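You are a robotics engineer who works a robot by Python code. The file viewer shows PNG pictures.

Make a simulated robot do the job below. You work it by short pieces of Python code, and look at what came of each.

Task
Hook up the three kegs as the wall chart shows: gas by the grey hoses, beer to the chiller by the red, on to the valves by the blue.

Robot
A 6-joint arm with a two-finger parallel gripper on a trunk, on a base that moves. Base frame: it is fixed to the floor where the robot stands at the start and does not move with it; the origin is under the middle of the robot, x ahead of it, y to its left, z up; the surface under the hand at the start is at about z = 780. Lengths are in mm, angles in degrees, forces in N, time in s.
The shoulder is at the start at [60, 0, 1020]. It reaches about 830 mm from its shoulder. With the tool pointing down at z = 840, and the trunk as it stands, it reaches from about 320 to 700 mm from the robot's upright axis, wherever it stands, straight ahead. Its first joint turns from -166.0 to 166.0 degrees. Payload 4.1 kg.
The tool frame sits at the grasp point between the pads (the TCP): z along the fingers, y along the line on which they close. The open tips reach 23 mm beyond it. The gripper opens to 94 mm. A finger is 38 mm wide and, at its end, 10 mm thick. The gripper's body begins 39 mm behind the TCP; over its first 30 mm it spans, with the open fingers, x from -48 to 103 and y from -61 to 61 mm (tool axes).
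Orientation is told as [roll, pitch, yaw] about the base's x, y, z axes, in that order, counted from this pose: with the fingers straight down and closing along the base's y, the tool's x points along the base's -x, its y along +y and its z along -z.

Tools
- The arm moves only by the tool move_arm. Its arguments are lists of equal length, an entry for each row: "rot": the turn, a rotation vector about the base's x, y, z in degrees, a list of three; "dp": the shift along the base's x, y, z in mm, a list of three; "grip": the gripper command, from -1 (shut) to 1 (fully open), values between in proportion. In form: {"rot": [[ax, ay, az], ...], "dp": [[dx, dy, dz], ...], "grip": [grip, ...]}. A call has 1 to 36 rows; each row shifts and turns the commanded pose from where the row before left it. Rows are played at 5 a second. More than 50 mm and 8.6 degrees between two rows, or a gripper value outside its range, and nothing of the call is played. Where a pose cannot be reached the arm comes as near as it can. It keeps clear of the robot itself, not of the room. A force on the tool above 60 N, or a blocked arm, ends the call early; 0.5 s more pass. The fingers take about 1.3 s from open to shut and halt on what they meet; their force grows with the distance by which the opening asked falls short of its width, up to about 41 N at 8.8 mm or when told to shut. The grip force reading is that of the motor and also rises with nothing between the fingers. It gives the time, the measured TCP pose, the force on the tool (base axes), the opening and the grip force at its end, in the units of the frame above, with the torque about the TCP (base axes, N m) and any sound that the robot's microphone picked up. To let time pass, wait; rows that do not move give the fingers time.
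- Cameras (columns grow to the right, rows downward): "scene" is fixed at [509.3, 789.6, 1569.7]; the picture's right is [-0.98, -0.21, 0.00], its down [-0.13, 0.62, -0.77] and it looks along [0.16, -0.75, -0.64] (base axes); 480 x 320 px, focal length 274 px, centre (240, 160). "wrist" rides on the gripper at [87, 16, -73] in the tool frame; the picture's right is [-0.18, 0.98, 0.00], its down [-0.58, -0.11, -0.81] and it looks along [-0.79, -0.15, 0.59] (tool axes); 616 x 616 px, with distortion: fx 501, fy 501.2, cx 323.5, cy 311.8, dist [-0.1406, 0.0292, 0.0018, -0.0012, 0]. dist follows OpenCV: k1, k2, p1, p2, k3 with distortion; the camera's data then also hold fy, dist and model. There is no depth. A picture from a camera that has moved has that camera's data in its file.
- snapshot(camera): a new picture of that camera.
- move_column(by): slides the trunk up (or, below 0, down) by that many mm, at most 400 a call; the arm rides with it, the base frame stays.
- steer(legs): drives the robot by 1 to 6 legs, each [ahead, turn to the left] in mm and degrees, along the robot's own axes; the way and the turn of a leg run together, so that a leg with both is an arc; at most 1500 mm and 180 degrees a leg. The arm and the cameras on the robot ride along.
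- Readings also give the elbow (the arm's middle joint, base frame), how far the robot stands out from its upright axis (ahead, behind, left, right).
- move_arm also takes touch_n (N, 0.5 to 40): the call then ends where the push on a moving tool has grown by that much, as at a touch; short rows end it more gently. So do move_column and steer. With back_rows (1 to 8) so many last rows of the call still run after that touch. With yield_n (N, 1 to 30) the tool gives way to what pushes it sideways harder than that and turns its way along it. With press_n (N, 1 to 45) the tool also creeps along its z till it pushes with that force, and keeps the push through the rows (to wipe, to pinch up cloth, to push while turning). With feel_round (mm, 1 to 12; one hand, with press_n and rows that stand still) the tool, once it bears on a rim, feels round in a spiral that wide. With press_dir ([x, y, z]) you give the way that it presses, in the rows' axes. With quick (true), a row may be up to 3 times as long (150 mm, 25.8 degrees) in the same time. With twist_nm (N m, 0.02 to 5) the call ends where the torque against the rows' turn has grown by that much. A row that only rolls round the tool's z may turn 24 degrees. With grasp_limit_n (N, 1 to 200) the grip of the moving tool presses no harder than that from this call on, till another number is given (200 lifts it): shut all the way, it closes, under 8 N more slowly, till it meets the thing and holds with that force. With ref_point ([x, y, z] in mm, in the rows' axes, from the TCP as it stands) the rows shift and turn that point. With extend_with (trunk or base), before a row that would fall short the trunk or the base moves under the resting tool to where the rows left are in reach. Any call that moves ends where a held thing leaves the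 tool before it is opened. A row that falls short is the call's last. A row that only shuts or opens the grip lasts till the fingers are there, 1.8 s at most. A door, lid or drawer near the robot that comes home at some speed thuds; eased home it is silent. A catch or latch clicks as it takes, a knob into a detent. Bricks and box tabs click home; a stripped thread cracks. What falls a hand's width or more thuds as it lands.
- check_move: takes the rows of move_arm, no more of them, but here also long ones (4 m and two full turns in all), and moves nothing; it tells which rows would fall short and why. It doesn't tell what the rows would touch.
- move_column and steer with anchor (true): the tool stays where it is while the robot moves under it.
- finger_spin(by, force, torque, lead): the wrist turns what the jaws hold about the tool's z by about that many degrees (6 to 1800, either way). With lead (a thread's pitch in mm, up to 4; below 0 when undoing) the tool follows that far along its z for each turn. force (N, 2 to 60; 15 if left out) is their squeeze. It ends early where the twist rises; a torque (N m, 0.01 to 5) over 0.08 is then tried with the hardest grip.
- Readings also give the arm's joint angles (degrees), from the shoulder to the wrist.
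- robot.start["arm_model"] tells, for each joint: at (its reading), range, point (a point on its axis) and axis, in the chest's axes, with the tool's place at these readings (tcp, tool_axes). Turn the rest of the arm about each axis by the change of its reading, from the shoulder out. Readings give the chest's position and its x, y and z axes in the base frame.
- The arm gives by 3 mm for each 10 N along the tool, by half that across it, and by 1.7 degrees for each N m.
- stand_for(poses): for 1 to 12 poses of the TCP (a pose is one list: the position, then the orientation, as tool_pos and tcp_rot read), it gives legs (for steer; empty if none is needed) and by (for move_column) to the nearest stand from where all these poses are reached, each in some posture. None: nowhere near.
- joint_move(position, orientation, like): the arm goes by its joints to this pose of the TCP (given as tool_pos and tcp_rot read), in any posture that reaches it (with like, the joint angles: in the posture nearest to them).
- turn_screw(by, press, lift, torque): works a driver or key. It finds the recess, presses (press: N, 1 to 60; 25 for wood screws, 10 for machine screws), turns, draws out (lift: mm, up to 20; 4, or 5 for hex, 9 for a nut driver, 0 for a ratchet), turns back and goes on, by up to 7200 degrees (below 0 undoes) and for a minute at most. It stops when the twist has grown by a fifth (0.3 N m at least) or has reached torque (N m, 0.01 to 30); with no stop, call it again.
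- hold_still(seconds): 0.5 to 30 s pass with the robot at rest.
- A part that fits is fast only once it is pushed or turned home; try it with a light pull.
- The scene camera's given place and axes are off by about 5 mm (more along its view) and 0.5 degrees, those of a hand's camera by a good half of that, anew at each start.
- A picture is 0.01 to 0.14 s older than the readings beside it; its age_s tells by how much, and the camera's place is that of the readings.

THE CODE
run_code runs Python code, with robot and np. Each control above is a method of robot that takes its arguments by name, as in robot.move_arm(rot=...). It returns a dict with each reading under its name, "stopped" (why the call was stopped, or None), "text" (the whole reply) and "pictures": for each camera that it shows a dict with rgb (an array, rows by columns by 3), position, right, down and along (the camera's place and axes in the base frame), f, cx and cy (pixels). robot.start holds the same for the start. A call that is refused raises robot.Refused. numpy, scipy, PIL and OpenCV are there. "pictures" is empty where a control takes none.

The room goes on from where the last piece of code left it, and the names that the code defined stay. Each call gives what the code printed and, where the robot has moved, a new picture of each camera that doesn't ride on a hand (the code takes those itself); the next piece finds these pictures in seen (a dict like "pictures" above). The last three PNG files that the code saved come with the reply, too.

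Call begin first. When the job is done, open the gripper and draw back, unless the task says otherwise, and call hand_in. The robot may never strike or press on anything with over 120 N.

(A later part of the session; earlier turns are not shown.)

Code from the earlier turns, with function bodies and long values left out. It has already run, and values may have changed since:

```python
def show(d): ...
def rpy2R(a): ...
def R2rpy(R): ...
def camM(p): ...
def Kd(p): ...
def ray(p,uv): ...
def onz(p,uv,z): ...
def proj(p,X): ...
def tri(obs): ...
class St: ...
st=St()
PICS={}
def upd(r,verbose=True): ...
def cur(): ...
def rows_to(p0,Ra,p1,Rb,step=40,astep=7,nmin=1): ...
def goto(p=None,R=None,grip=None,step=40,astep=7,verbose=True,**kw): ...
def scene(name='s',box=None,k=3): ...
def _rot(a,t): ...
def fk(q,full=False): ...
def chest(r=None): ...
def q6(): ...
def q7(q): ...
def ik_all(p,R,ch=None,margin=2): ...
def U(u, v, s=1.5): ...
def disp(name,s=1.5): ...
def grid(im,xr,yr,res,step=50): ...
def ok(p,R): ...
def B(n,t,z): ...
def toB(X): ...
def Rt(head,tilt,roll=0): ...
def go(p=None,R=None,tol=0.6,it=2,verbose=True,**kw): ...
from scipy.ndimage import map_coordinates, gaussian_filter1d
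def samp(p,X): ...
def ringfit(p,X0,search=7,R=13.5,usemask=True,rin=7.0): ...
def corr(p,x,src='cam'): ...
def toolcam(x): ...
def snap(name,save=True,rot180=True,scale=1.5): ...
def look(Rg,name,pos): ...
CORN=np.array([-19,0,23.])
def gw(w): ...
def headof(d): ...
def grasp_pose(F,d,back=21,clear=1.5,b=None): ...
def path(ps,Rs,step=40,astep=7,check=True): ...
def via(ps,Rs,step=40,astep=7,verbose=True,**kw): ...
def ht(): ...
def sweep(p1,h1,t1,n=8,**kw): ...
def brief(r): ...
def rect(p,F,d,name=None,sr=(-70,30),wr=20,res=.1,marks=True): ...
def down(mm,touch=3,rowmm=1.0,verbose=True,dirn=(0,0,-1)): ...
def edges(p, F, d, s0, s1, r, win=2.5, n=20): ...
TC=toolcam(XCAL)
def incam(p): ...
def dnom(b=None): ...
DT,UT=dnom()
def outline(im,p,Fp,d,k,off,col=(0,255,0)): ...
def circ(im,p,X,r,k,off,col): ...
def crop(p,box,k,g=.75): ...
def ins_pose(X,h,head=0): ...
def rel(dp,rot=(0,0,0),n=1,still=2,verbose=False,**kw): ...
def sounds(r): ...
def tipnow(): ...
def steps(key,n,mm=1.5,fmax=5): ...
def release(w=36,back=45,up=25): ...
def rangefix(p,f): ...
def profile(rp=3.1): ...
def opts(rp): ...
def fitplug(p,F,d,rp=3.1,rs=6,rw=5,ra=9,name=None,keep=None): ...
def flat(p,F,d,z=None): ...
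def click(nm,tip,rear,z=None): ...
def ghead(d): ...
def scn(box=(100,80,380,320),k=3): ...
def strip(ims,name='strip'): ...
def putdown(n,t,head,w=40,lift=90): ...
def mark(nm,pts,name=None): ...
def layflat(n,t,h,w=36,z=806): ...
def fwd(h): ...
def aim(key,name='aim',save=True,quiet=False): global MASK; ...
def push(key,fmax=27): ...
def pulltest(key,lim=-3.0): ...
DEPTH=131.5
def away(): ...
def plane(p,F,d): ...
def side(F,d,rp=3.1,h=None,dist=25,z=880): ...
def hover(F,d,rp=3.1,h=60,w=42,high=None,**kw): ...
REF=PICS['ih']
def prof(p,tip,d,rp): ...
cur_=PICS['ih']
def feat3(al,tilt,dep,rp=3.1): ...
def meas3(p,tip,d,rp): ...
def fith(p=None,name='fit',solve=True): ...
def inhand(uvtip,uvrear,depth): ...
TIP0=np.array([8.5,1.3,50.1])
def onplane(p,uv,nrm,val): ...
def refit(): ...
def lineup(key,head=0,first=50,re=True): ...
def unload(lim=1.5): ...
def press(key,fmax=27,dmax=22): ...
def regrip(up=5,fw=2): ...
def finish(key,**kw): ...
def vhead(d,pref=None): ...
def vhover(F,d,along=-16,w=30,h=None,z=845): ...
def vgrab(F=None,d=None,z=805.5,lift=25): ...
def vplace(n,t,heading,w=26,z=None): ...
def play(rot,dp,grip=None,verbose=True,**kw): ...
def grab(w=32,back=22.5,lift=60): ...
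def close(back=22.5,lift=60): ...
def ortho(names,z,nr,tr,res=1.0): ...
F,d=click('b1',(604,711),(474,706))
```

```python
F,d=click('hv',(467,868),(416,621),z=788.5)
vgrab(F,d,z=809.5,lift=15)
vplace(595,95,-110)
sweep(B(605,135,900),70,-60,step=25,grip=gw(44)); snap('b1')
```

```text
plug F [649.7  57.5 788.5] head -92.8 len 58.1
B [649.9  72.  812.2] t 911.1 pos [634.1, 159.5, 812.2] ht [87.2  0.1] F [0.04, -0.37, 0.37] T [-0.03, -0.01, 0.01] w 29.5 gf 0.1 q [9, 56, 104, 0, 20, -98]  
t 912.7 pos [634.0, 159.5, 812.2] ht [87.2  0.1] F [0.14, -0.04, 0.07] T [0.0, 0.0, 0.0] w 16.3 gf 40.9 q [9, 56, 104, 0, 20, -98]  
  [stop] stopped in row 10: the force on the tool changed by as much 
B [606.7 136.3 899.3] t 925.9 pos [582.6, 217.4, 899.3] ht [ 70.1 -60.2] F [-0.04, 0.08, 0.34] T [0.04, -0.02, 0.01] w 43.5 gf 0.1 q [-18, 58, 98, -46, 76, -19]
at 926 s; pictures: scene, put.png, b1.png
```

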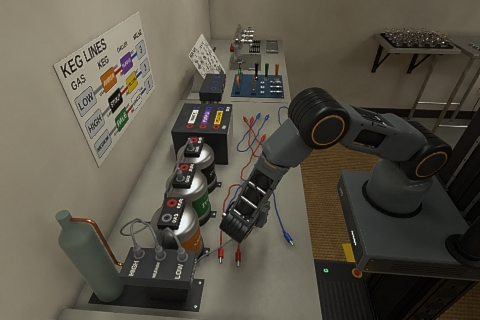

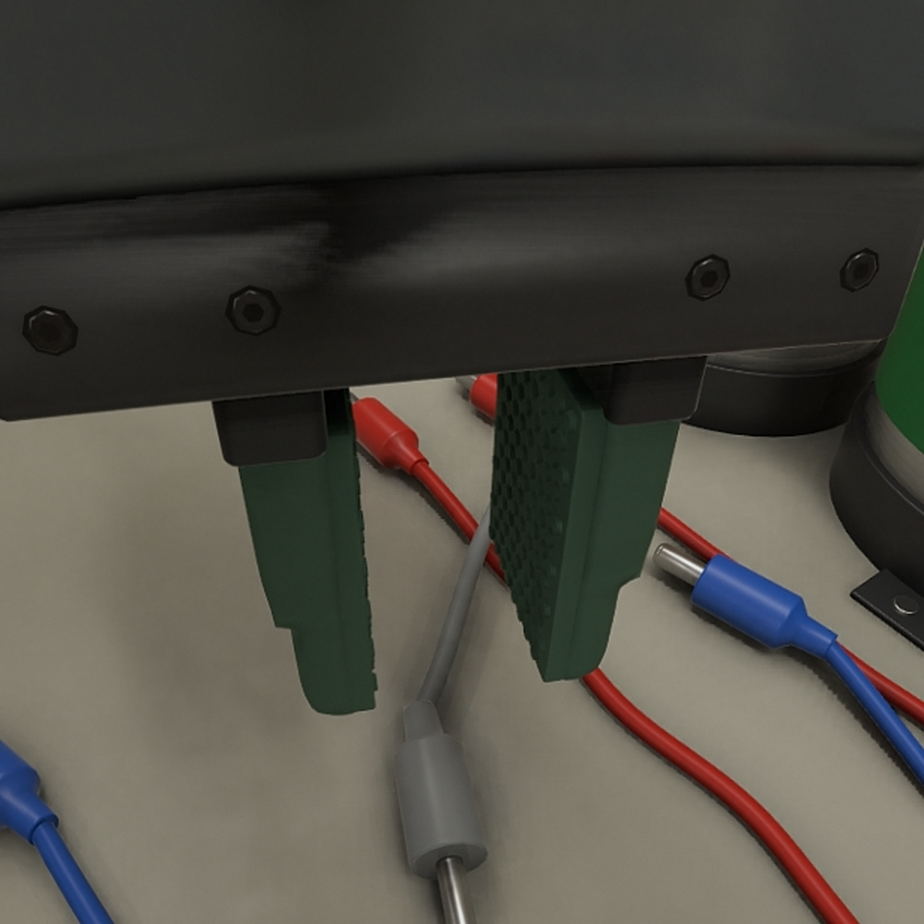

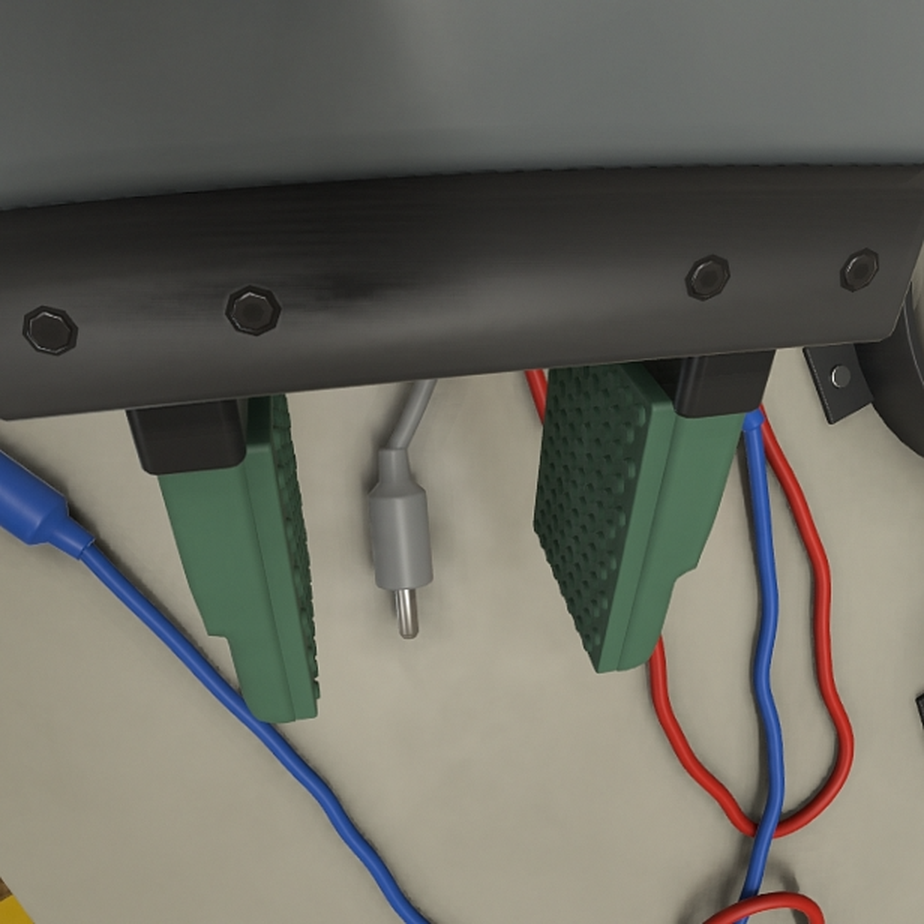

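```python
def silh(p,tip=None,d=None):
    # axial places of tip and shoulder cone from the silhouette, in the plane of the present estimate
    tip=st.tip if tip is None else tip; d=st.d if d is None else d
    q=incam(p); F=tip-18*d; e=np.cross(d,F-TC['position']); e/=np.linalg.norm(e); sg=-np.sign(e[1]); rp=st.rp
    def scan(pts,nr):
        sh=np.arange(-3.5,3.5,.05); pts=np.array(pts); nr=np.array(nr,float); nr/=np.linalg.norm(nr,axis=1)[:,None]
        X=F+(pts[None,:,0]+sh[:,None])[...,None]*d+pts[None,:,1,None]*e; N=nr[:,:1]*d+nr[:,1:]*e
        a,_=samp(q,X+.25*N); b,_=samp(q,X-.25*N); g=np.log(a+12)-np.log(b+12); g=np.concatenate([g.mean(-1,keepdims=True),2*(g[...,:1]-g[...,1:2]),2*(g[...,2:]-g[...,1:2])],-1)
        m=gaussian_filter1d(np.sqrt(np.linalg.norm(g,axis=-1)).mean(1),2); return sh[m.argmax()],m.max()
    u=np.linspace(.1,.9,7)
    t=scan([(18-2.4*x,s*(rp-1.6+1.6*x)) for x in u for s in (-1,1)]+[(18.3,w) for w in np.linspace(-1,1,7)],[(1.6,s*2.4) for x in u for s in (-1,1)]+[(1,0)]*7)
    c=scan([(-32+4.3*x,sg*(5+3.8*x)) for x in np.linspace(.08,.55,9)],[(-3.8,sg*4.3)]*9)
    return t,c
for nm,p_ in (('REF',REF),('MEDplug',cur_),('LOWplug',PICS['aim'])):
    st_=(st.tip,st.d,st.tilt,st.depth); st.tilt=0; st.depth=DEPTH; st.tip=TIP0+(4*DT if nm=='LOWplug' else 0); st.d=DT.copy(); fith(p_,name=None,solve=False)
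    t,c=silh(p_); print(nm,np.round(t,2).tolist(),np.round(c,2).tolist(),'stretch',round(t[0]-c[0],2))
F,d=click('b1',(409,638),(392,450))
hover(F,d,w=36); grab(back=21)
t,c=silh(PICS['ih']); print('stretch',round(t[0]-c[0],2),t,c)
```

```text
in hand [-0.  -0.1  0.5] 0.447 tip [ 8.   1.1 50.9] along 37.6 side angle -0.5
REF [-0.2, 0.85] [0.1, 0.76] stretch -0.3
in hand [ 1.4 -0.1  1. ] 0.303 tip [ 8.7  0.8 52.1] along 39.1 side angle -1.0
MEDplug [-0.2, 0.4] [-1.5, 0.82] stretch 1.3
in hand [1.8 0.4 0.4] 0.307 tip [10.9  0.6 56. ] along 43.5 side angle -0.4
LOWplug [-0.25, 0.63] [-1.95, 1.12] stretch 1.7
plug F [592.6  94.6 788. ] head -110.3 len 59.2
fit [ 0.6  0.1 -0.1] 0.212 [592.5  94.  788. ] -110.4
fit [-0.5 -0.8  0. ] 0.24
  [stop] stopped in row 8: the force on the tool changed by as much a
corner z 779.6 F [-0.7, -0.5, -0.3]
width 16.5 [0.12, -0.22, 0.05]
t 937.2 pos [581.9, 204.2, 868.4] ht [ 69.8 -60.1] F [-0.27, -0.23, 0.36] T [0.0, -0.01, 0.01] w 16.5 gf 40.8 q [-16, 63, 97, -47, 73, -17]  
al,tilt,dep [ 19.1  -1.8 131.1] res [ 0.  -0.2  0.4 -0.3]
in hand [-0.4 -0.1  0.4] 0.353 tip [ 7.3  1.  51.3] along 37.7 side angle -0.6
stretch 0.2 (np.float64(-0.20000000000001172), np.float32(0.5949441)) (np.float64(-0.400000000000011), np.float32(0.86125004))
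at 937 s; pictures: scene, hv.png, fit.png
```

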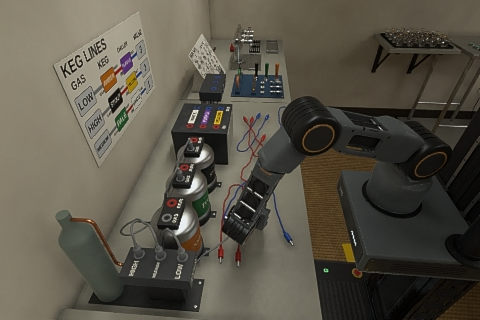

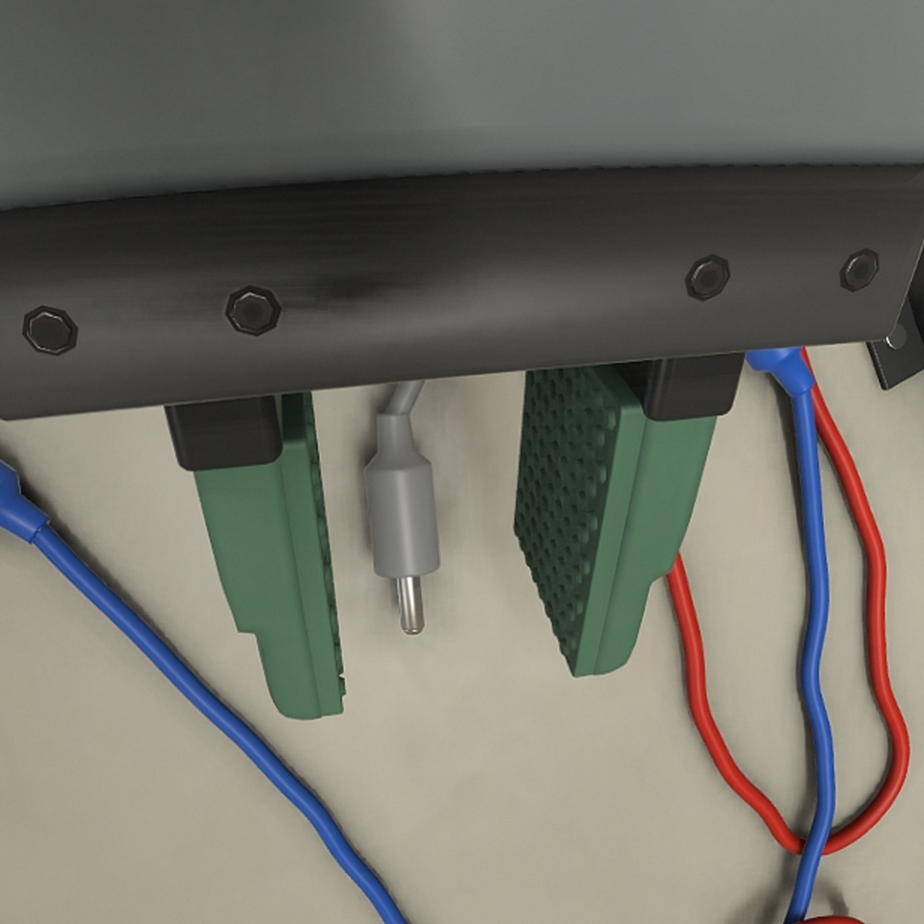

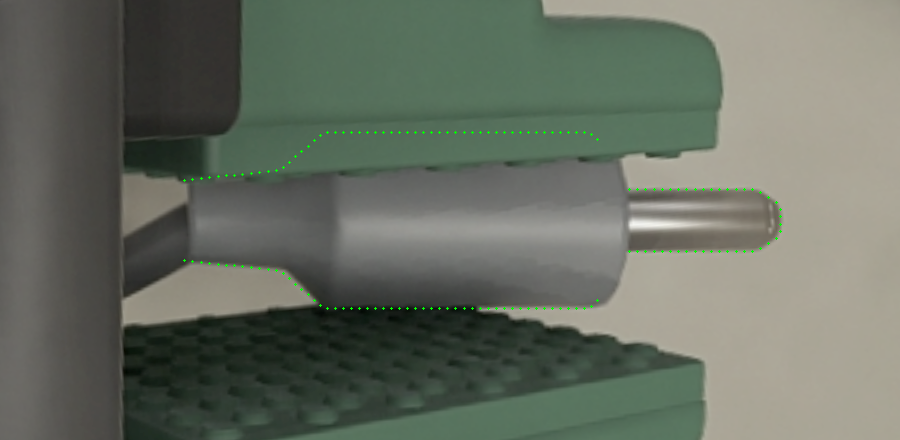

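```python
import io,contextlib
def fitsil(p=None,name=None,guard=None):
    p=p or snap('ih',save=False); keep=(st.tip.copy(),st.d.copy(),st.tilt,st.depth)
    with contextlib.redirect_stdout(io.StringIO()):
        st.tilt=0; st.depth=DEPTH; uv=[proj(TC,st.tip),proj(TC,st.tip-60*st.d)]; tp,rr=inhand(*uv,DEPTH); st.tip=tp; st.d=(tp-rr)/np.linalg.norm(tp-rr)
        fith(p,name=None,solve=False); t,c=silh(p); tl=(t[0]-c[0]+.3)/.38
        if guard and abs(tl-keep[2])>guard: tl=keep[2]; msg='(jump refused %.1f)'%((t[0]-c[0]+.3)/.38)
        else: msg=''
        st.tilt=tl; st.depth=DEPTH-.1*abs(tl); F0=st.tip+t[0]*st.d*0
        tp,rr=inhand(proj(TC,st.tip),proj(TC,st.tip-60*st.d),st.depth); st.tip=tp; st.d=(tp-rr)/np.linalg.norm(tp-rr)
        if name: fith(p,name=name,solve=False)
    print('tilt %.1f'%st.tilt,msg,'tip',st.tip,'along %.1f'%((st.tip-CORN)@DT),'side %.1f'%np.degrees(st.d[1]),'q %.2f %.2f'%(t[1],c[1]))
def refit(): fitsil(guard=6)
def close(back=21,lift=60):
    snap('pre',save=False)
    rel([0,0,1.0],grip=gw(23)); r=rel([0,0,0],grip=-1,still=3); print('width',r['gripper_width'],r['mean force'])
    r=rel([0,0,lift],n=max(3,int(lift/10)),verbose=True)
    st.depth=DEPTH; st.tilt=0; st.d=DT.copy(); st.tip=TIP0+(back-20.5)*DT; fitsil(name='fit')
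fitsil(PICS['ih'])
ims=[]
sweep(B(610,200,1060),30,-25,step=20,astep=4,verbose=False)
sweep(B(660,320,1200),0,25,step=20,astep=4,touch_n=3); ims.append(scn((100,100,330,320),3))
sweep(B(800,290,1130),0,30,step=15,astep=4,touch_n=3); ims.append(scn((100,100,330,320),3))
strip(ims); snap('ih')
```

```text
tilt -0.1  tip [ 7.8  1.2 50.6] along 37.3 side -0.2 q 0.60 0.86
B [ 660.8  319.2 1202.7] t 949.1 pos [611.4, 405.9, 1202.7] ht [-0.2 25.2] F [0.04, 0.62, 0.0] T [0.01, 0.03, -0.01] w 16.5 gf 41.2 q [-26, 7, 106, -15, 46, 34]  
B [ 800.7  290.2 1129.2] t 956.1 pos [753.9, 396.2, 1129.2] ht [-0.2 29.7] F [0.16, 0.0, -0.56] T [0.0, 0.04, -0.03] w 16.5 gf 41.3 q [-17, 30, 86, -14, 36, 26]
at 956 s; pictures: scene, strip.png, ih.png
```

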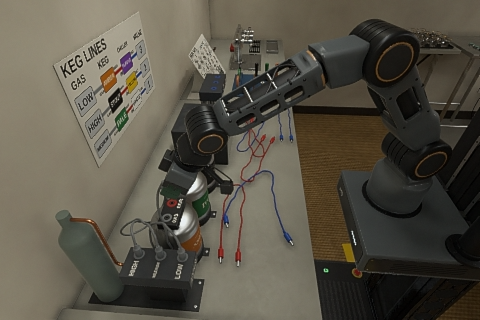

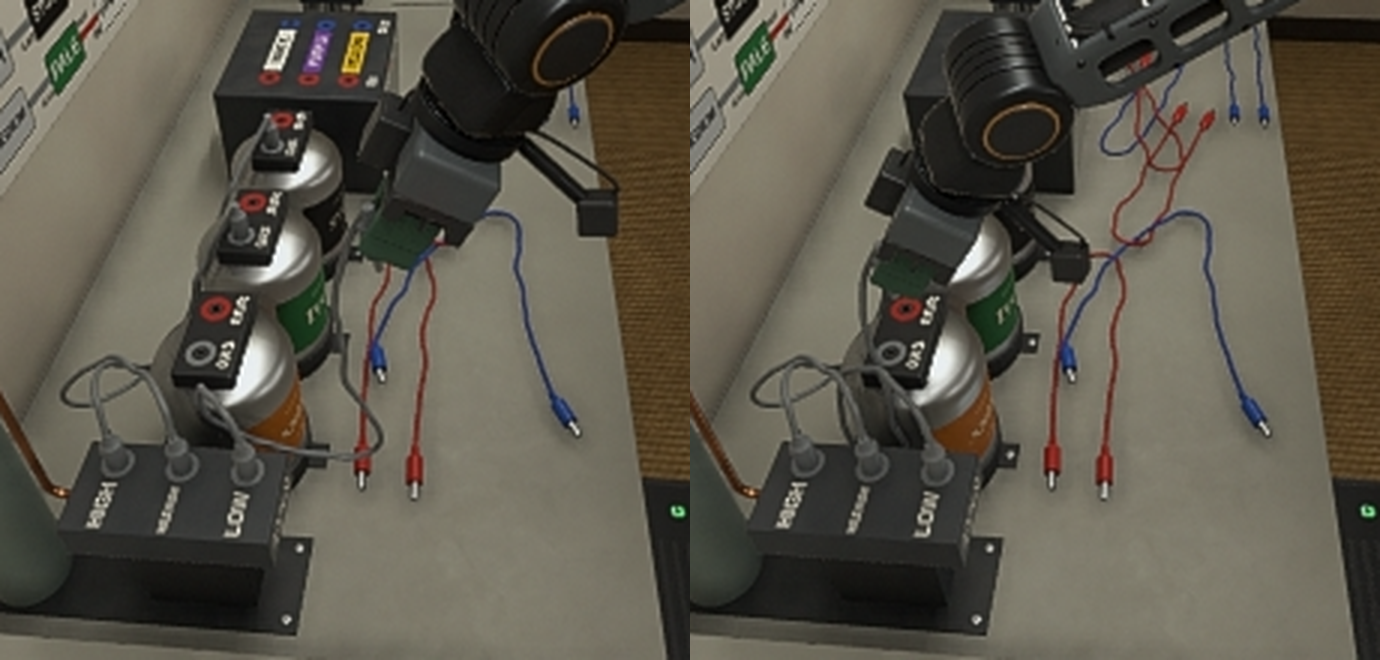

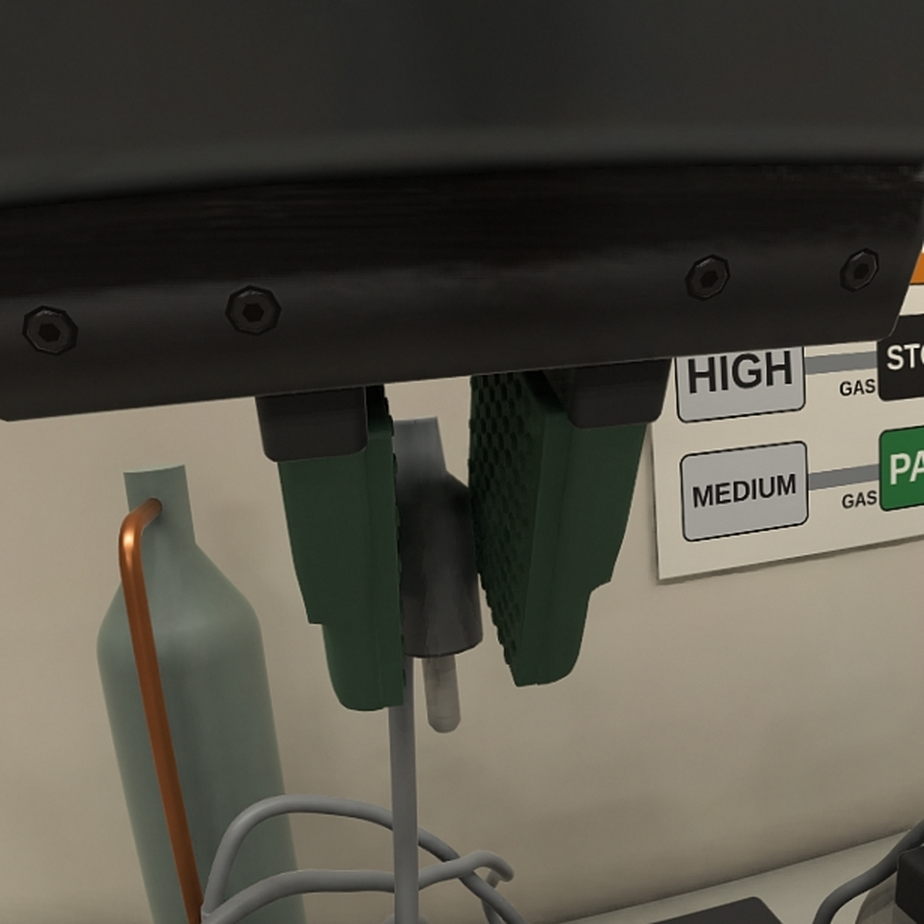

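```python
sweep(B(850,285,1110),0,30,step=12,astep=4,verbose=False)
lineup('A_gas'); disp('aim'); aim('A_gas',name='aim2')
```

```text
tilt 0.1  tip [ 7.9  1.  50.5] along 37.2 side -0.5 q 0.79 0.87
ring (array([847.9, 265.9, 980.2]), 'R 13.50 sc 0.72 n 72') tip-socket [ 0.4 -1.6 18.4] dir [-0.1 -0.1]
ring (array([848. , 265.7, 979.2]), 'R 13.36 sc 0.69 n 72') tip-socket [ 1.6 -0.3 11.3] dir [0. 0.]
ring (array([847.4, 266.6, 978.5]), 'R 13.24 sc 0.63 n 60') tip-socket [-0.7 -0.3  6. ] dir [0. 0.]
ring (array([847.3, 266.6, 978.5]), 'R 13.25 sc 0.63 n 60') tip-socket [-0.7 -0.3  5.9] dir [0. 0.]
at 963 s; pictures: scene, aim.png, aim2.png
```

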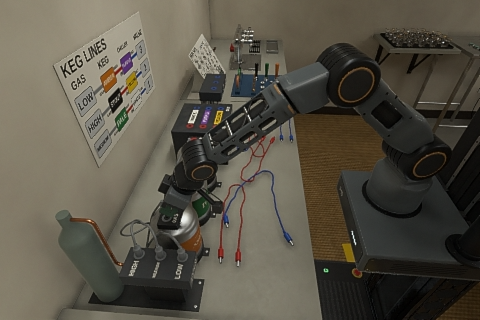

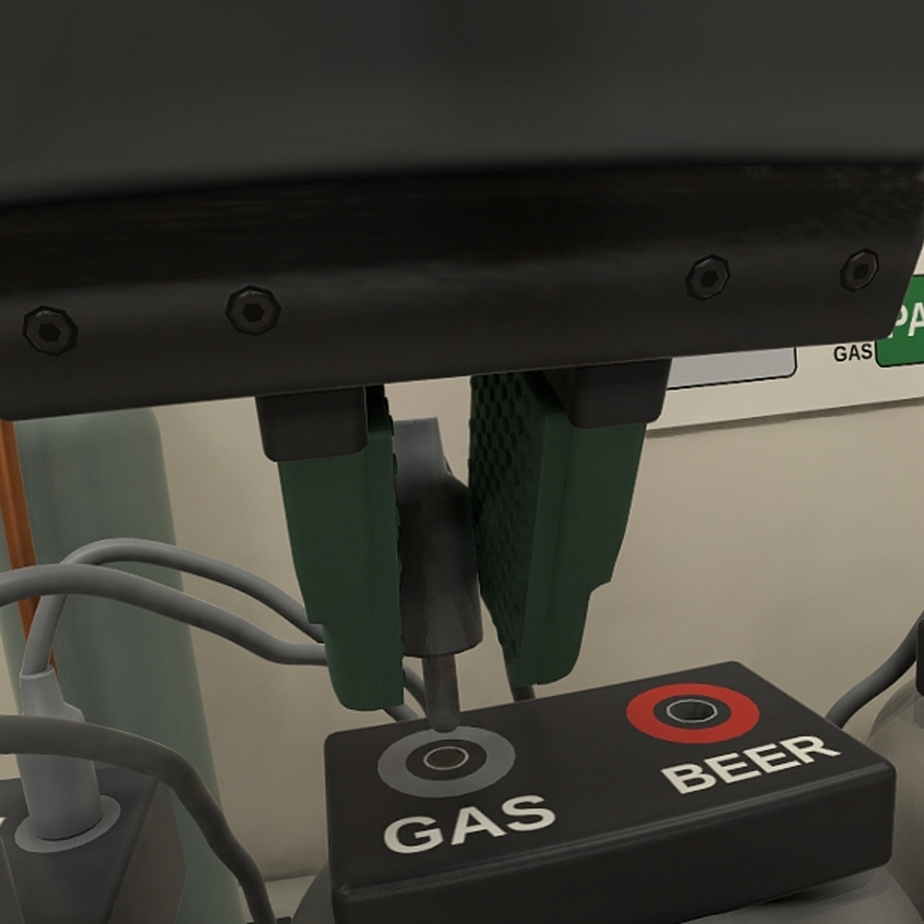

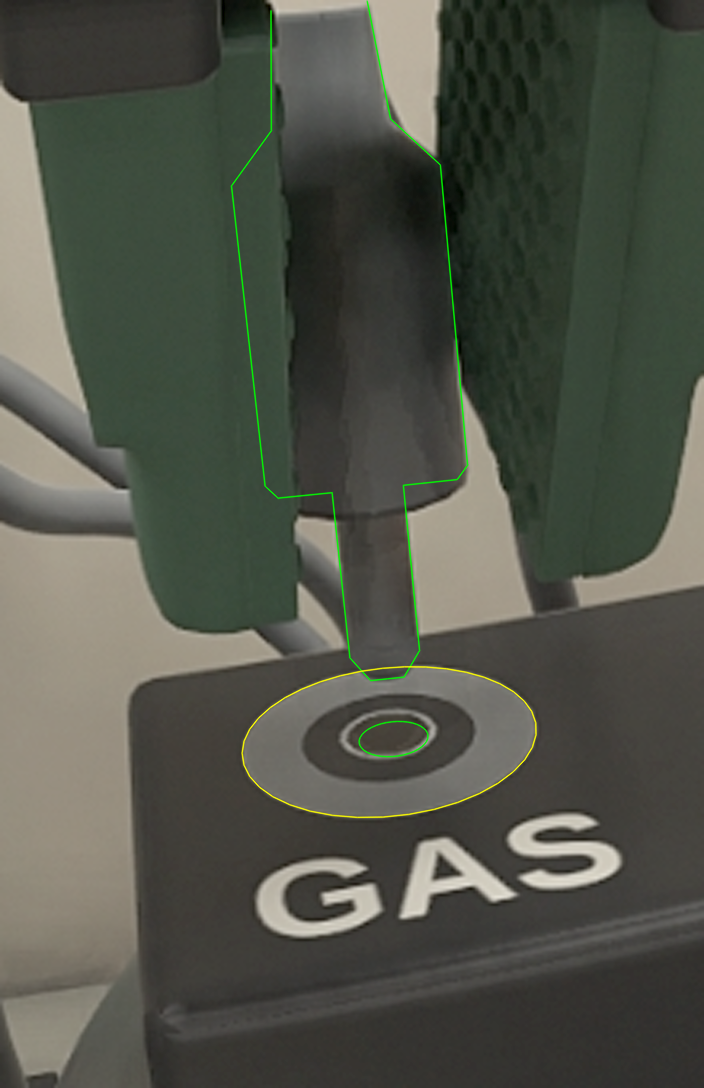

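```python
if finish('A_gas'):
    away(); sweep(B(660,200,1150),10,5,step=30,grip=1); snap('b1')
```

```text
ring (array([848.7, 265.6, 979.8]), 'R 13.48 sc 0.60 n 59') tip-socket [-0.5 -1.1  3.3] dir [-0. -0.]
1.0:[0, 0, 0] 1.2:[0, 0, 0] 2.8:[-2, 0, 2] 4.8:[-3, -1, 2] 5.9:[-3, -1, 2] 8.1:[-1, -2, 4] 9.9:[-1, -1, 4] 10.8:[-1, -1, 3] 12.3:[-1, 1, 5] 12.7:[-2, -1, 6] 13.2:[-2, 0, 8] 14.9:[-2, -1, 9] 15.3:[-3, 0, 12] 18.0:[0, 1, 11] 18.1:[0, 0, 13]['heard: snap']
SNAP
home 18.2 [0.41, 0.5, 16.47] []
pull -0.0:4.6 -0.0:2.9 -0.0:2.0 0.0:-1.2 0.0:-3.1
t 987.6 pos [741.1, 368.7, 1035.0] ht [-0.1 29.8] F [0.01, 0.09, 0.11] T [0.0, -0.01, -0.02] w 35.4 gf 0.0 q [-15, 35, 97, -19, 20, 31]  
B [ 660.2  200.3 1150.7] t 992.0 pos [626.9, 288.0, 1150.7] ht [10.3  5.1] F [0.23, -0.33, 0.27] T [0.01, 0.01, -0.01] w 94.0 gf 0.1 q [-8, 13, 104, 1, 58, -4]
at 992 s; pictures: scene, done.png, b1.png
```

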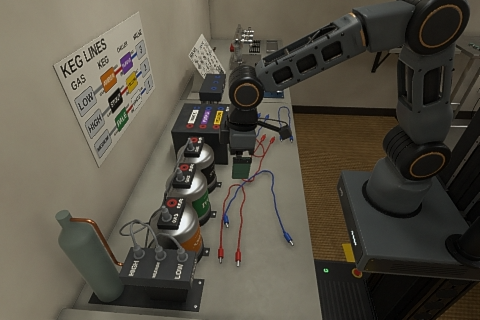

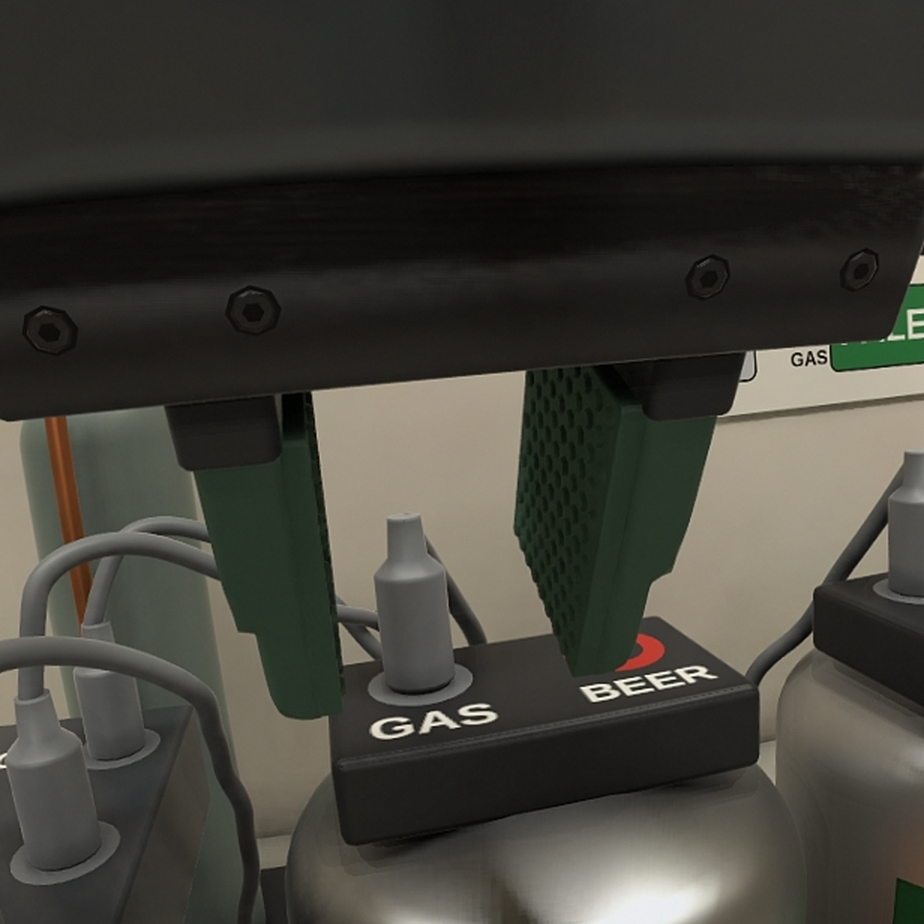

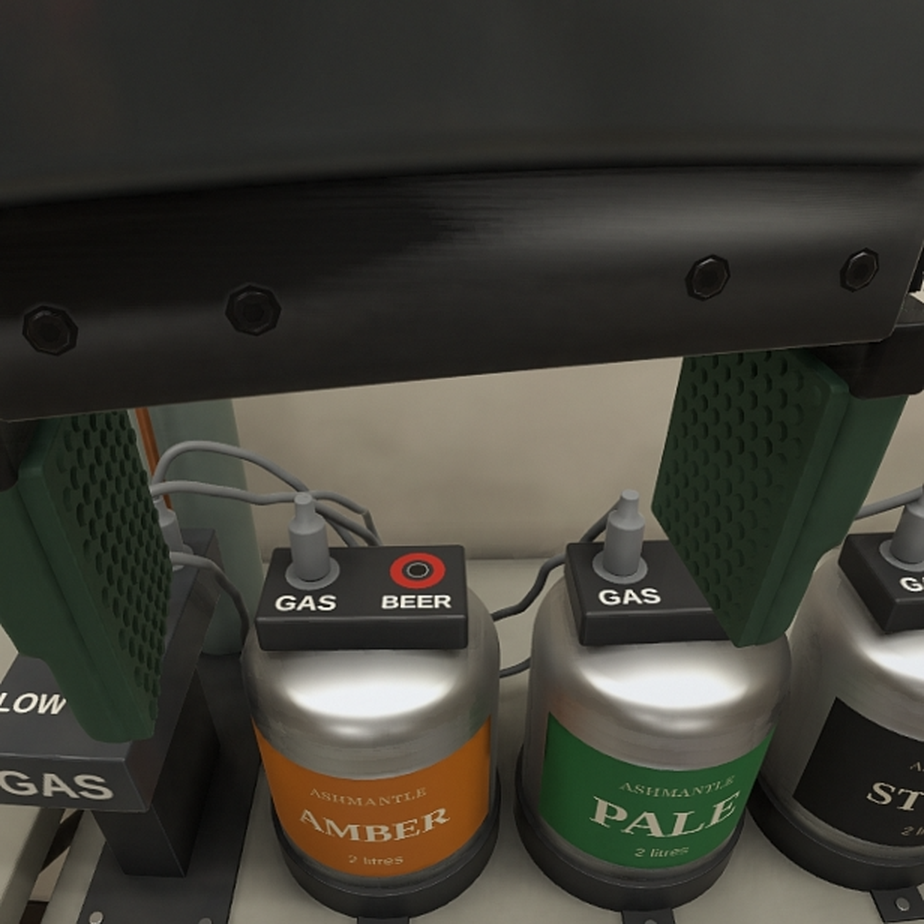

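```python
DEPTH=132.0
sweep(B(655,235,960),-90,-60,step=30,grip=gw(60)); snap('b1')
```

```text
B [656.  234.4 962.3] t 997.3 pos [618.1, 321.3, 962.3] ht [-90.2 -60.2] F [0.23, -0.14, -0.65] T [-0.04, 0.0, 0.01] w 60.2 gf 0.0 q [8, 47, 107, 68, 67, 28]
at 997 s; pictures: scene, b1.png
```

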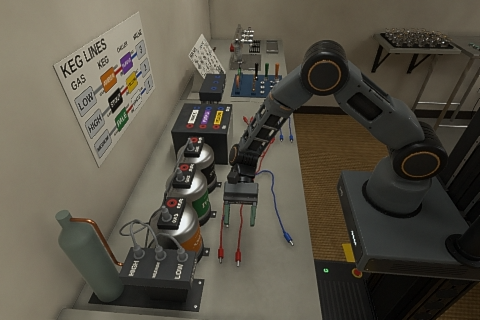

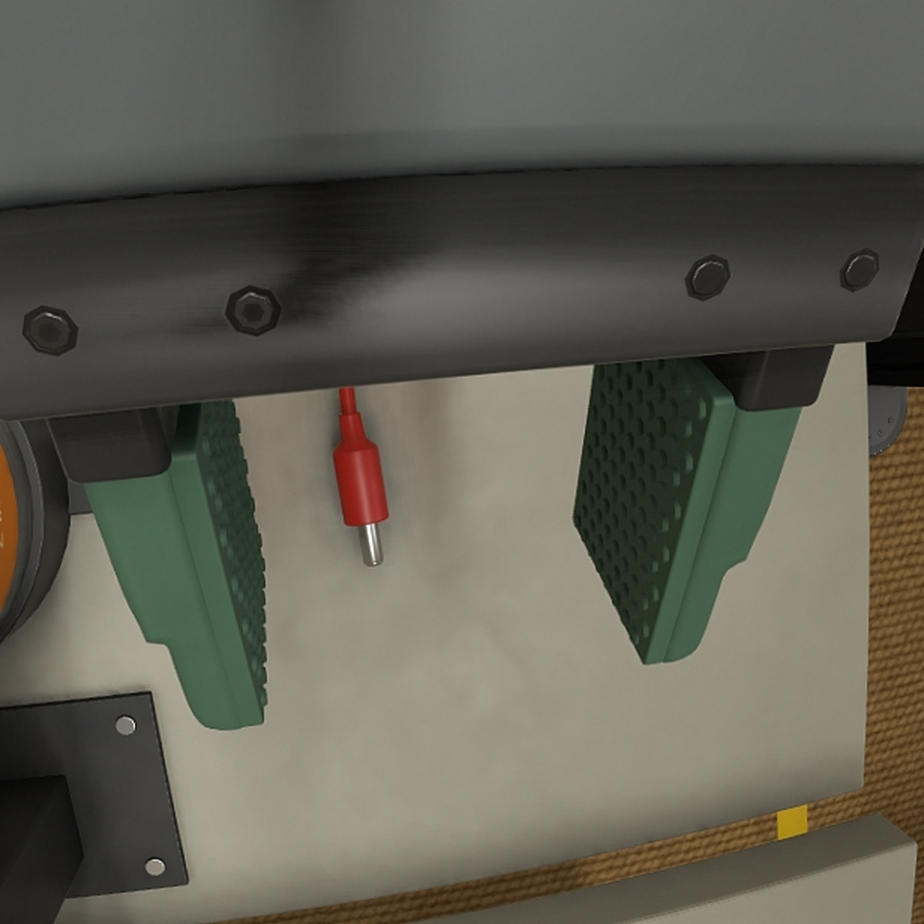

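```python
F,d=click('b1',(375,566),(347,415))
hover(F,d,rp=4.0,w=40)
s2,o2,_=edges(PICS['hv'],st.F,st.dw,4,13,4,1.5); print('pin',np.median(o2[1]-o2[0]),np.median(o2.mean(0)))
s2,o2,_=edges(PICS['hv'],st.F,st.dw,-25,-4,9,1.5); print('body',np.median(o2[1]-o2[0]),np.median(o2.mean(0)))
```

```text
plug F [659.5 268.6 788. ] head 94.4 len 59.7
fit [ 0.8 -1.  -1. ] 0.435 [660.7 269.4 788. ] 93.4
pin 7.79999999999999 -1.124999999999996
body 17.44999999999999 0.09999999999999964
at 1001 s; pictures: scene, hv.png, fit.png
```

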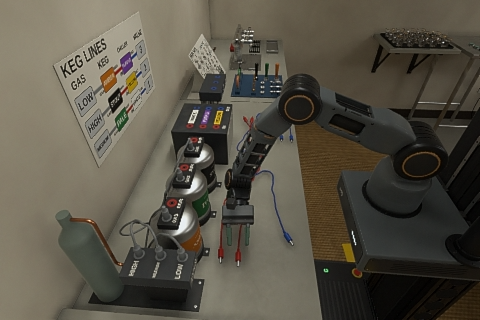

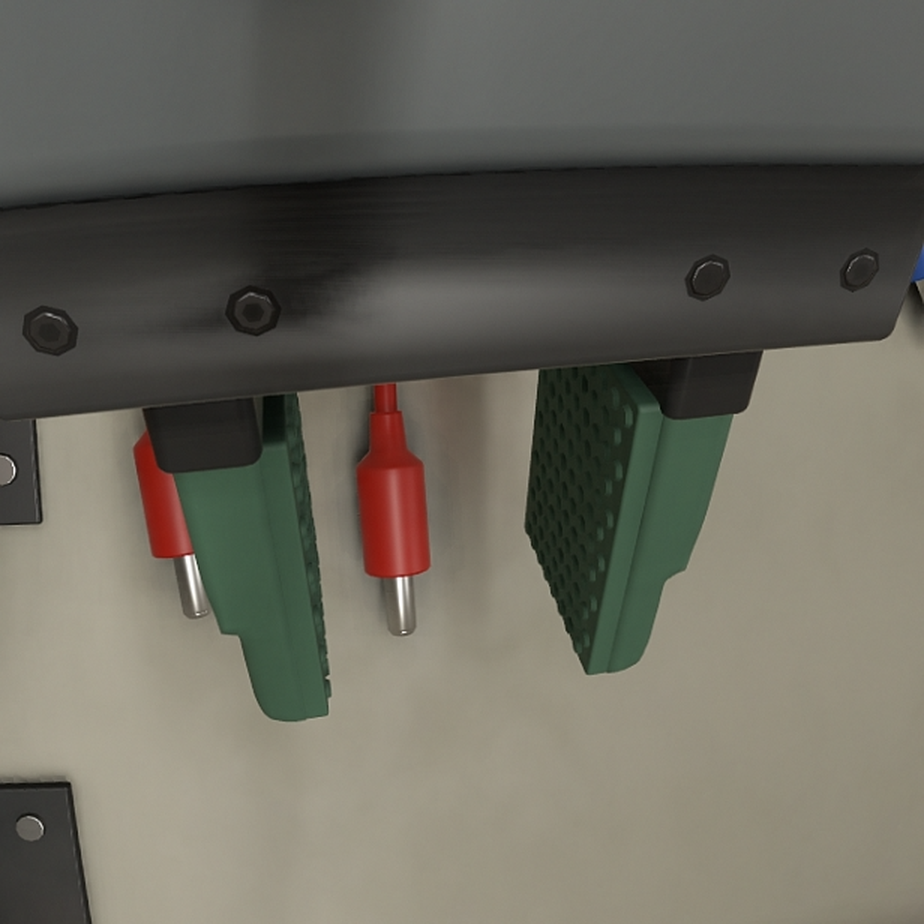

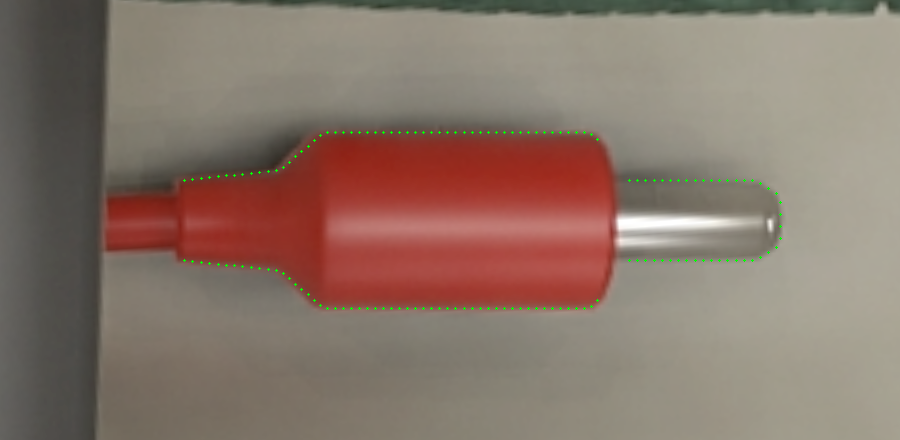

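```python
st.rp=3.9
grab(back=21)
ims=[]
sweep(B(600,410,890),-80,-60,step=10,astep=4,verbose=False); ims.append(scn((190,130,340,300),3))
sweep(B(570,410,1080),-70,-25,step=12,astep=4,verbose=False); ims.append(scn((190,130,340,300),3))
sweep(B(540,330,1300),-30,15,step=12,astep=4); ims.append(scn((190,130,340,300),3))
strip(ims)
```

```text
fit [0.2 2.  0.1] 0.432
  [stop] stopped in row 7: the force on the tool changed by as much a
corner z 780.7 F [-0.5, -0.3, 0.3]
width 16.6 [-0.36, -0.24, 0.17]
t 1008.8 pos [624.4, 323.6, 870.4] ht [-86.3 -60.2] F [-0.34, -0.24, 0.27] T [0.02, 0.0, 0.02] w 16.6 gf 40.5 q [7, 63, 96, 68, 66, 22]  
tilt 2.0  tip [10.   1.3 52.2] along 39.8 side 0.1 q 0.55 1.28
B [ 538.   328.6 1299.4] t 1026.5 pos [488.4, 398.6, 1299.4] ht [-30.  15.] F [0.07, -0.29, -0.19] T [0.04, 0.04, -0.02] w 16.6 gf 41.2 q [-38, -6, 101, -14, 80, 69]
at 1027 s; pictures: scene, fit.png, strip.png
```

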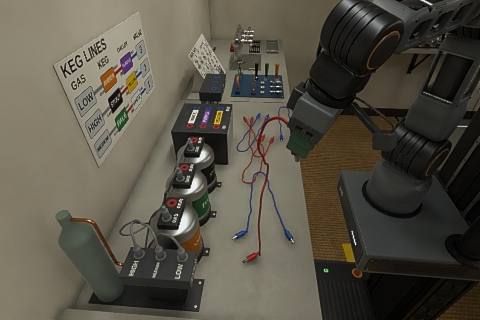

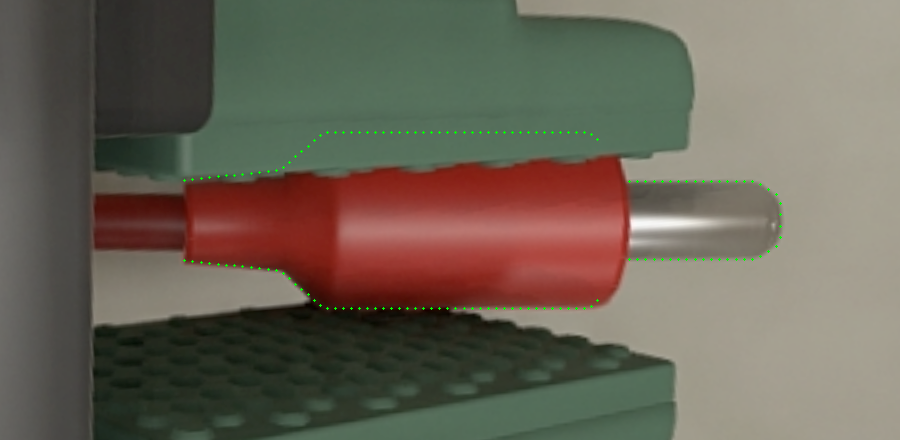

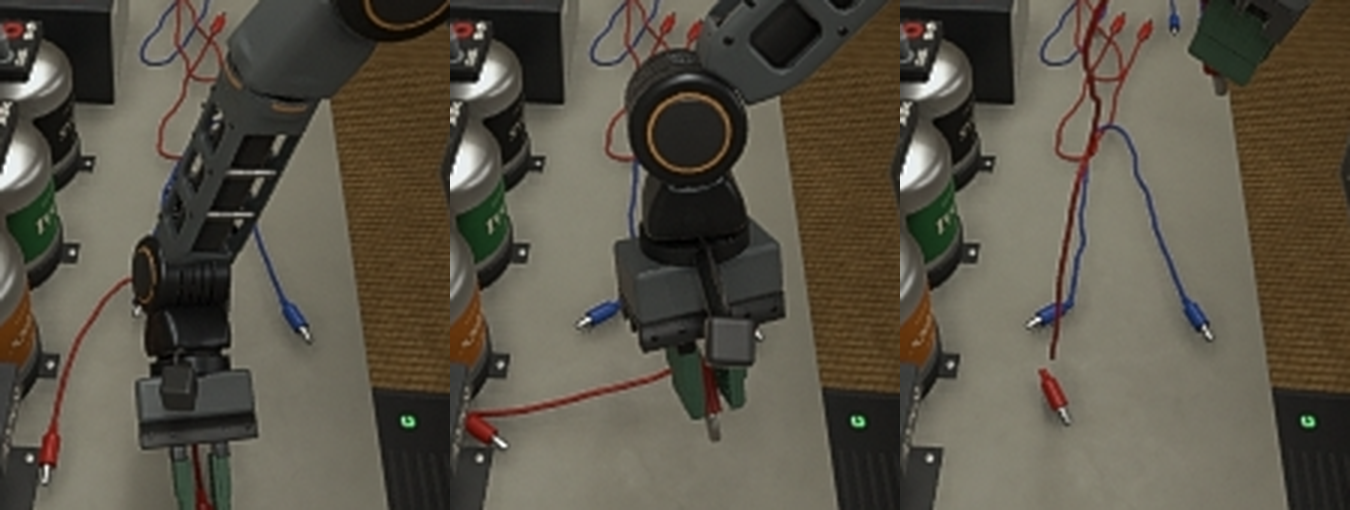

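```python
ims=[]
sweep(B(520,330,1420),0,33,step=12,astep=4,verbose=False)
sweep(B(505,190,1420),0,33,step=12,astep=4,verbose=False); robot.hold_still(seconds=3); ims.append(scn((190,130,340,300),3))
sweep(B(505,190,1320),0,33,step=8,astep=4,verbose=False); ims.append(scn((190,130,340,300),3))
sweep(B(530,120,1260),0,33,step=8,astep=4,verbose=False); ims.append(scn((190,130,340,300),3))
sweep(B(640,-10,1190),0,32,step=8,astep=4); ims.append(scn((190,130,340,300),3))
strip(ims)
```

```text
B [ 639.7   -9.1 1188.9] t 1056.0 pos [635.0, 77.8, 1188.9] ht [ 0.  31.9] F [-0.01, 0.09, -0.4] T [-0.03, 0.03, 0.01] w 16.6 gf 41.4 q [25, 1, 117, 23, 36, -42]
at 1056 s; pictures: scene, strip.png
```

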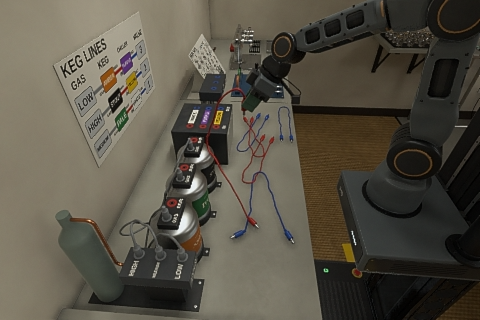

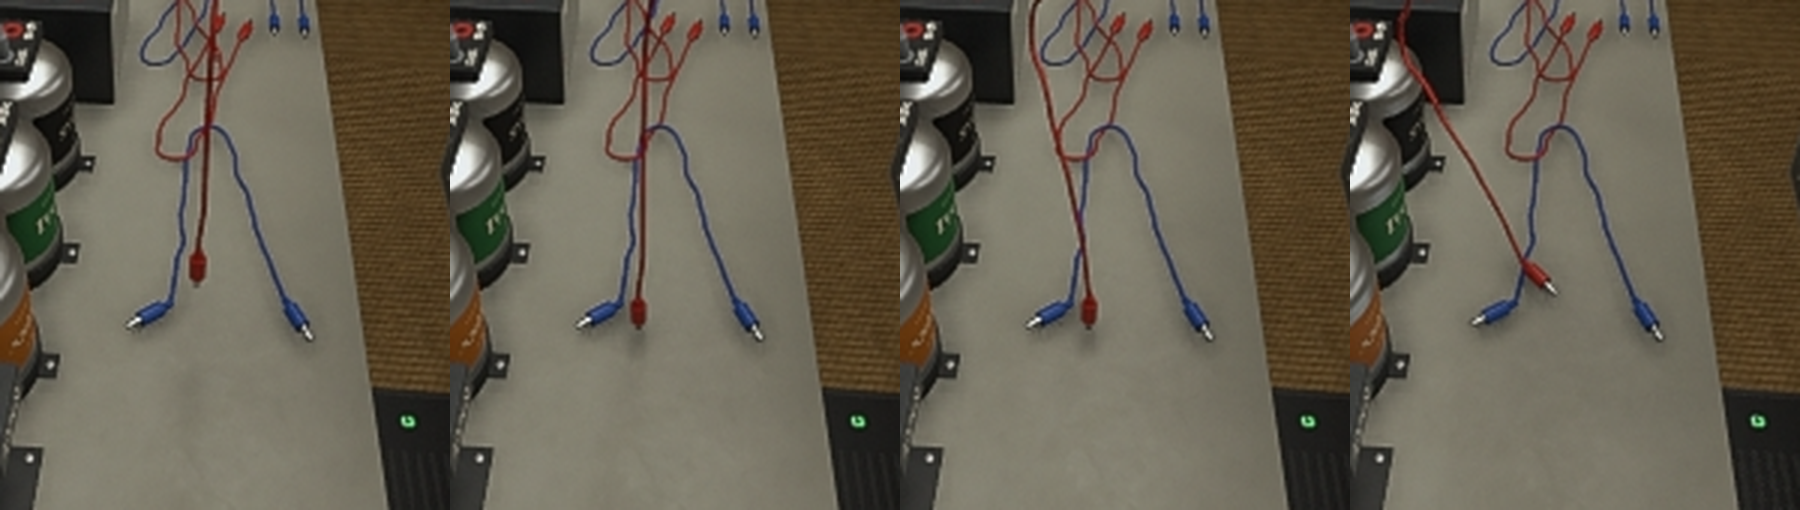

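```python
sweep(B(740,50,1110),-15,32,step=8,astep=4); scn((130,90,330,290),4).save('s.png'); snap('ih')
```

```text
B [ 739.9   48.  1110.8] t 1061.2 pos [726.5, 148.0, 1110.8] ht [-14.8  32.1] F [0.88, -0.28, -0.71] T [-0.03, 0.03, 0.01] w 16.6 gf 40.8 q [9, 19, 108, -7, 22, 11]
at 1061 s; pictures: scene, s.png, ih.png
```

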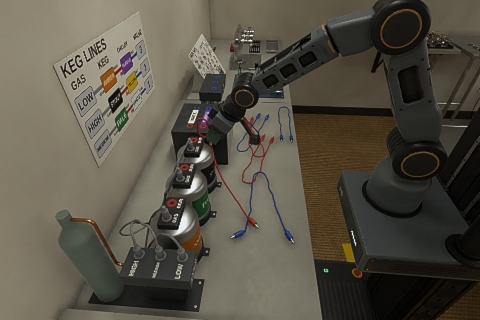

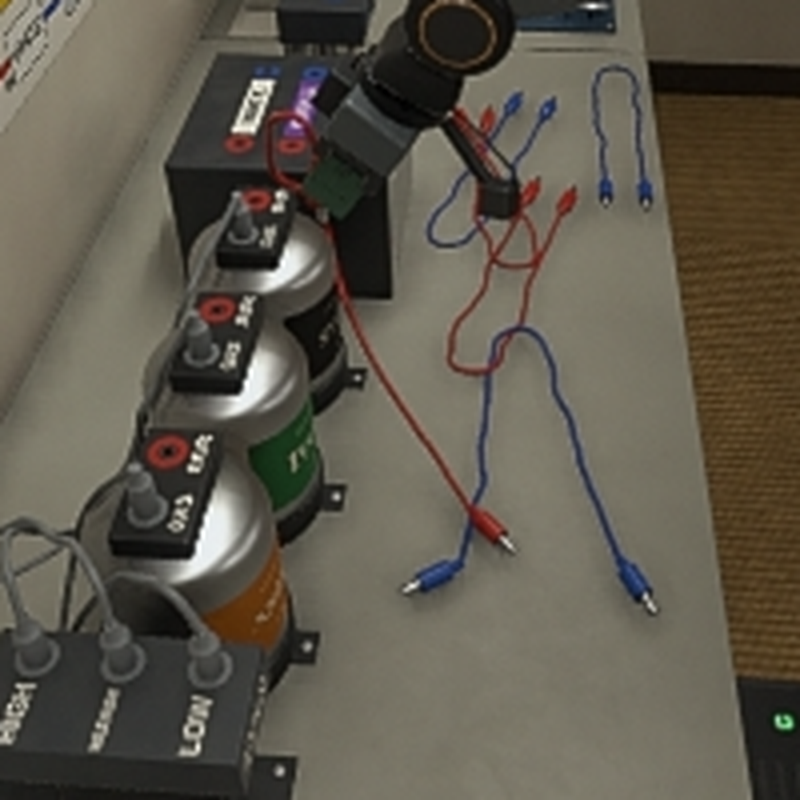

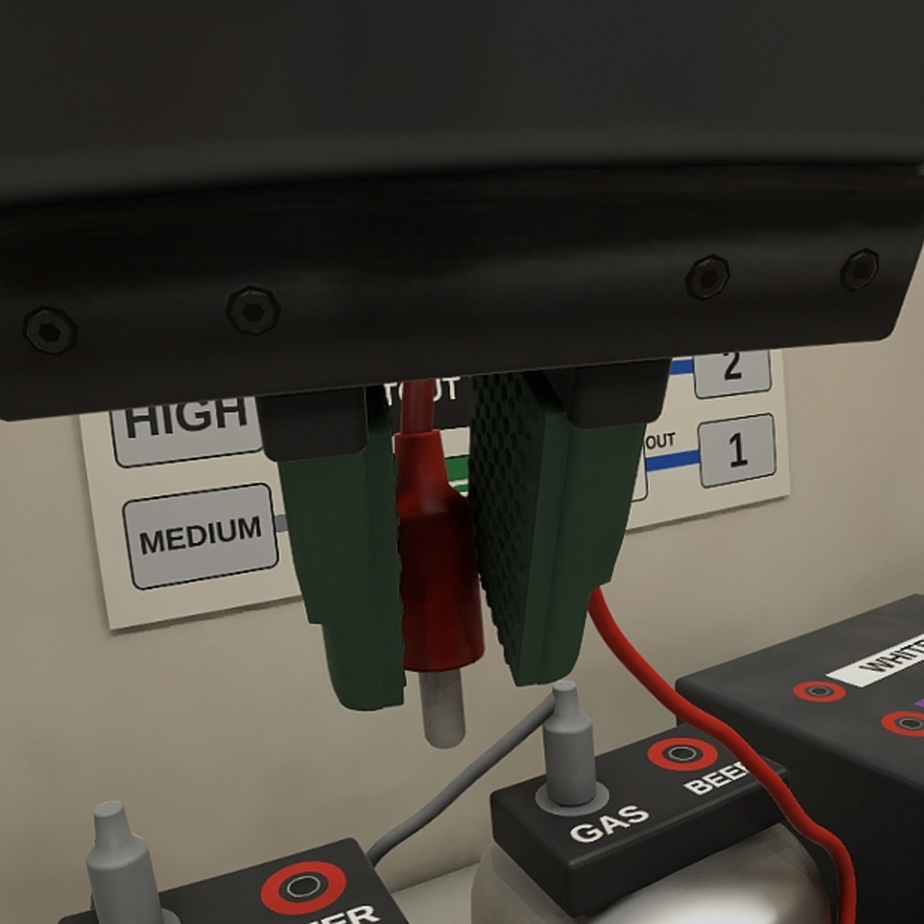

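```python
lineup('P_beer',head=-10); scn((130,90,330,290),4).save('s.png')
```

```text
tilt 2.4  tip [10.3  1.2 52. ] along 39.8 side 0.0 q 0.94 1.42
ring (array([849.5,  61.3, 978.2]), 'R 13.34 sc 0.81 n 72') tip-socket [ 0.1 -1.9 17.6] dir [-0.1  0.1]
ring (array([848.7,  63. , 979.1]), 'R 13.52 sc 0.81 n 72') tip-socket [ 0.3 -0.1 11.2] dir [0.1 0.1]
ring (array([849.2,  61.9, 979.5]), 'R 13.60 sc 0.75 n 62') tip-socket [0.3 1.1 4.9] dir [0.1 0.1]
at 1067 s; pictures: scene, aim.png, s.png
```

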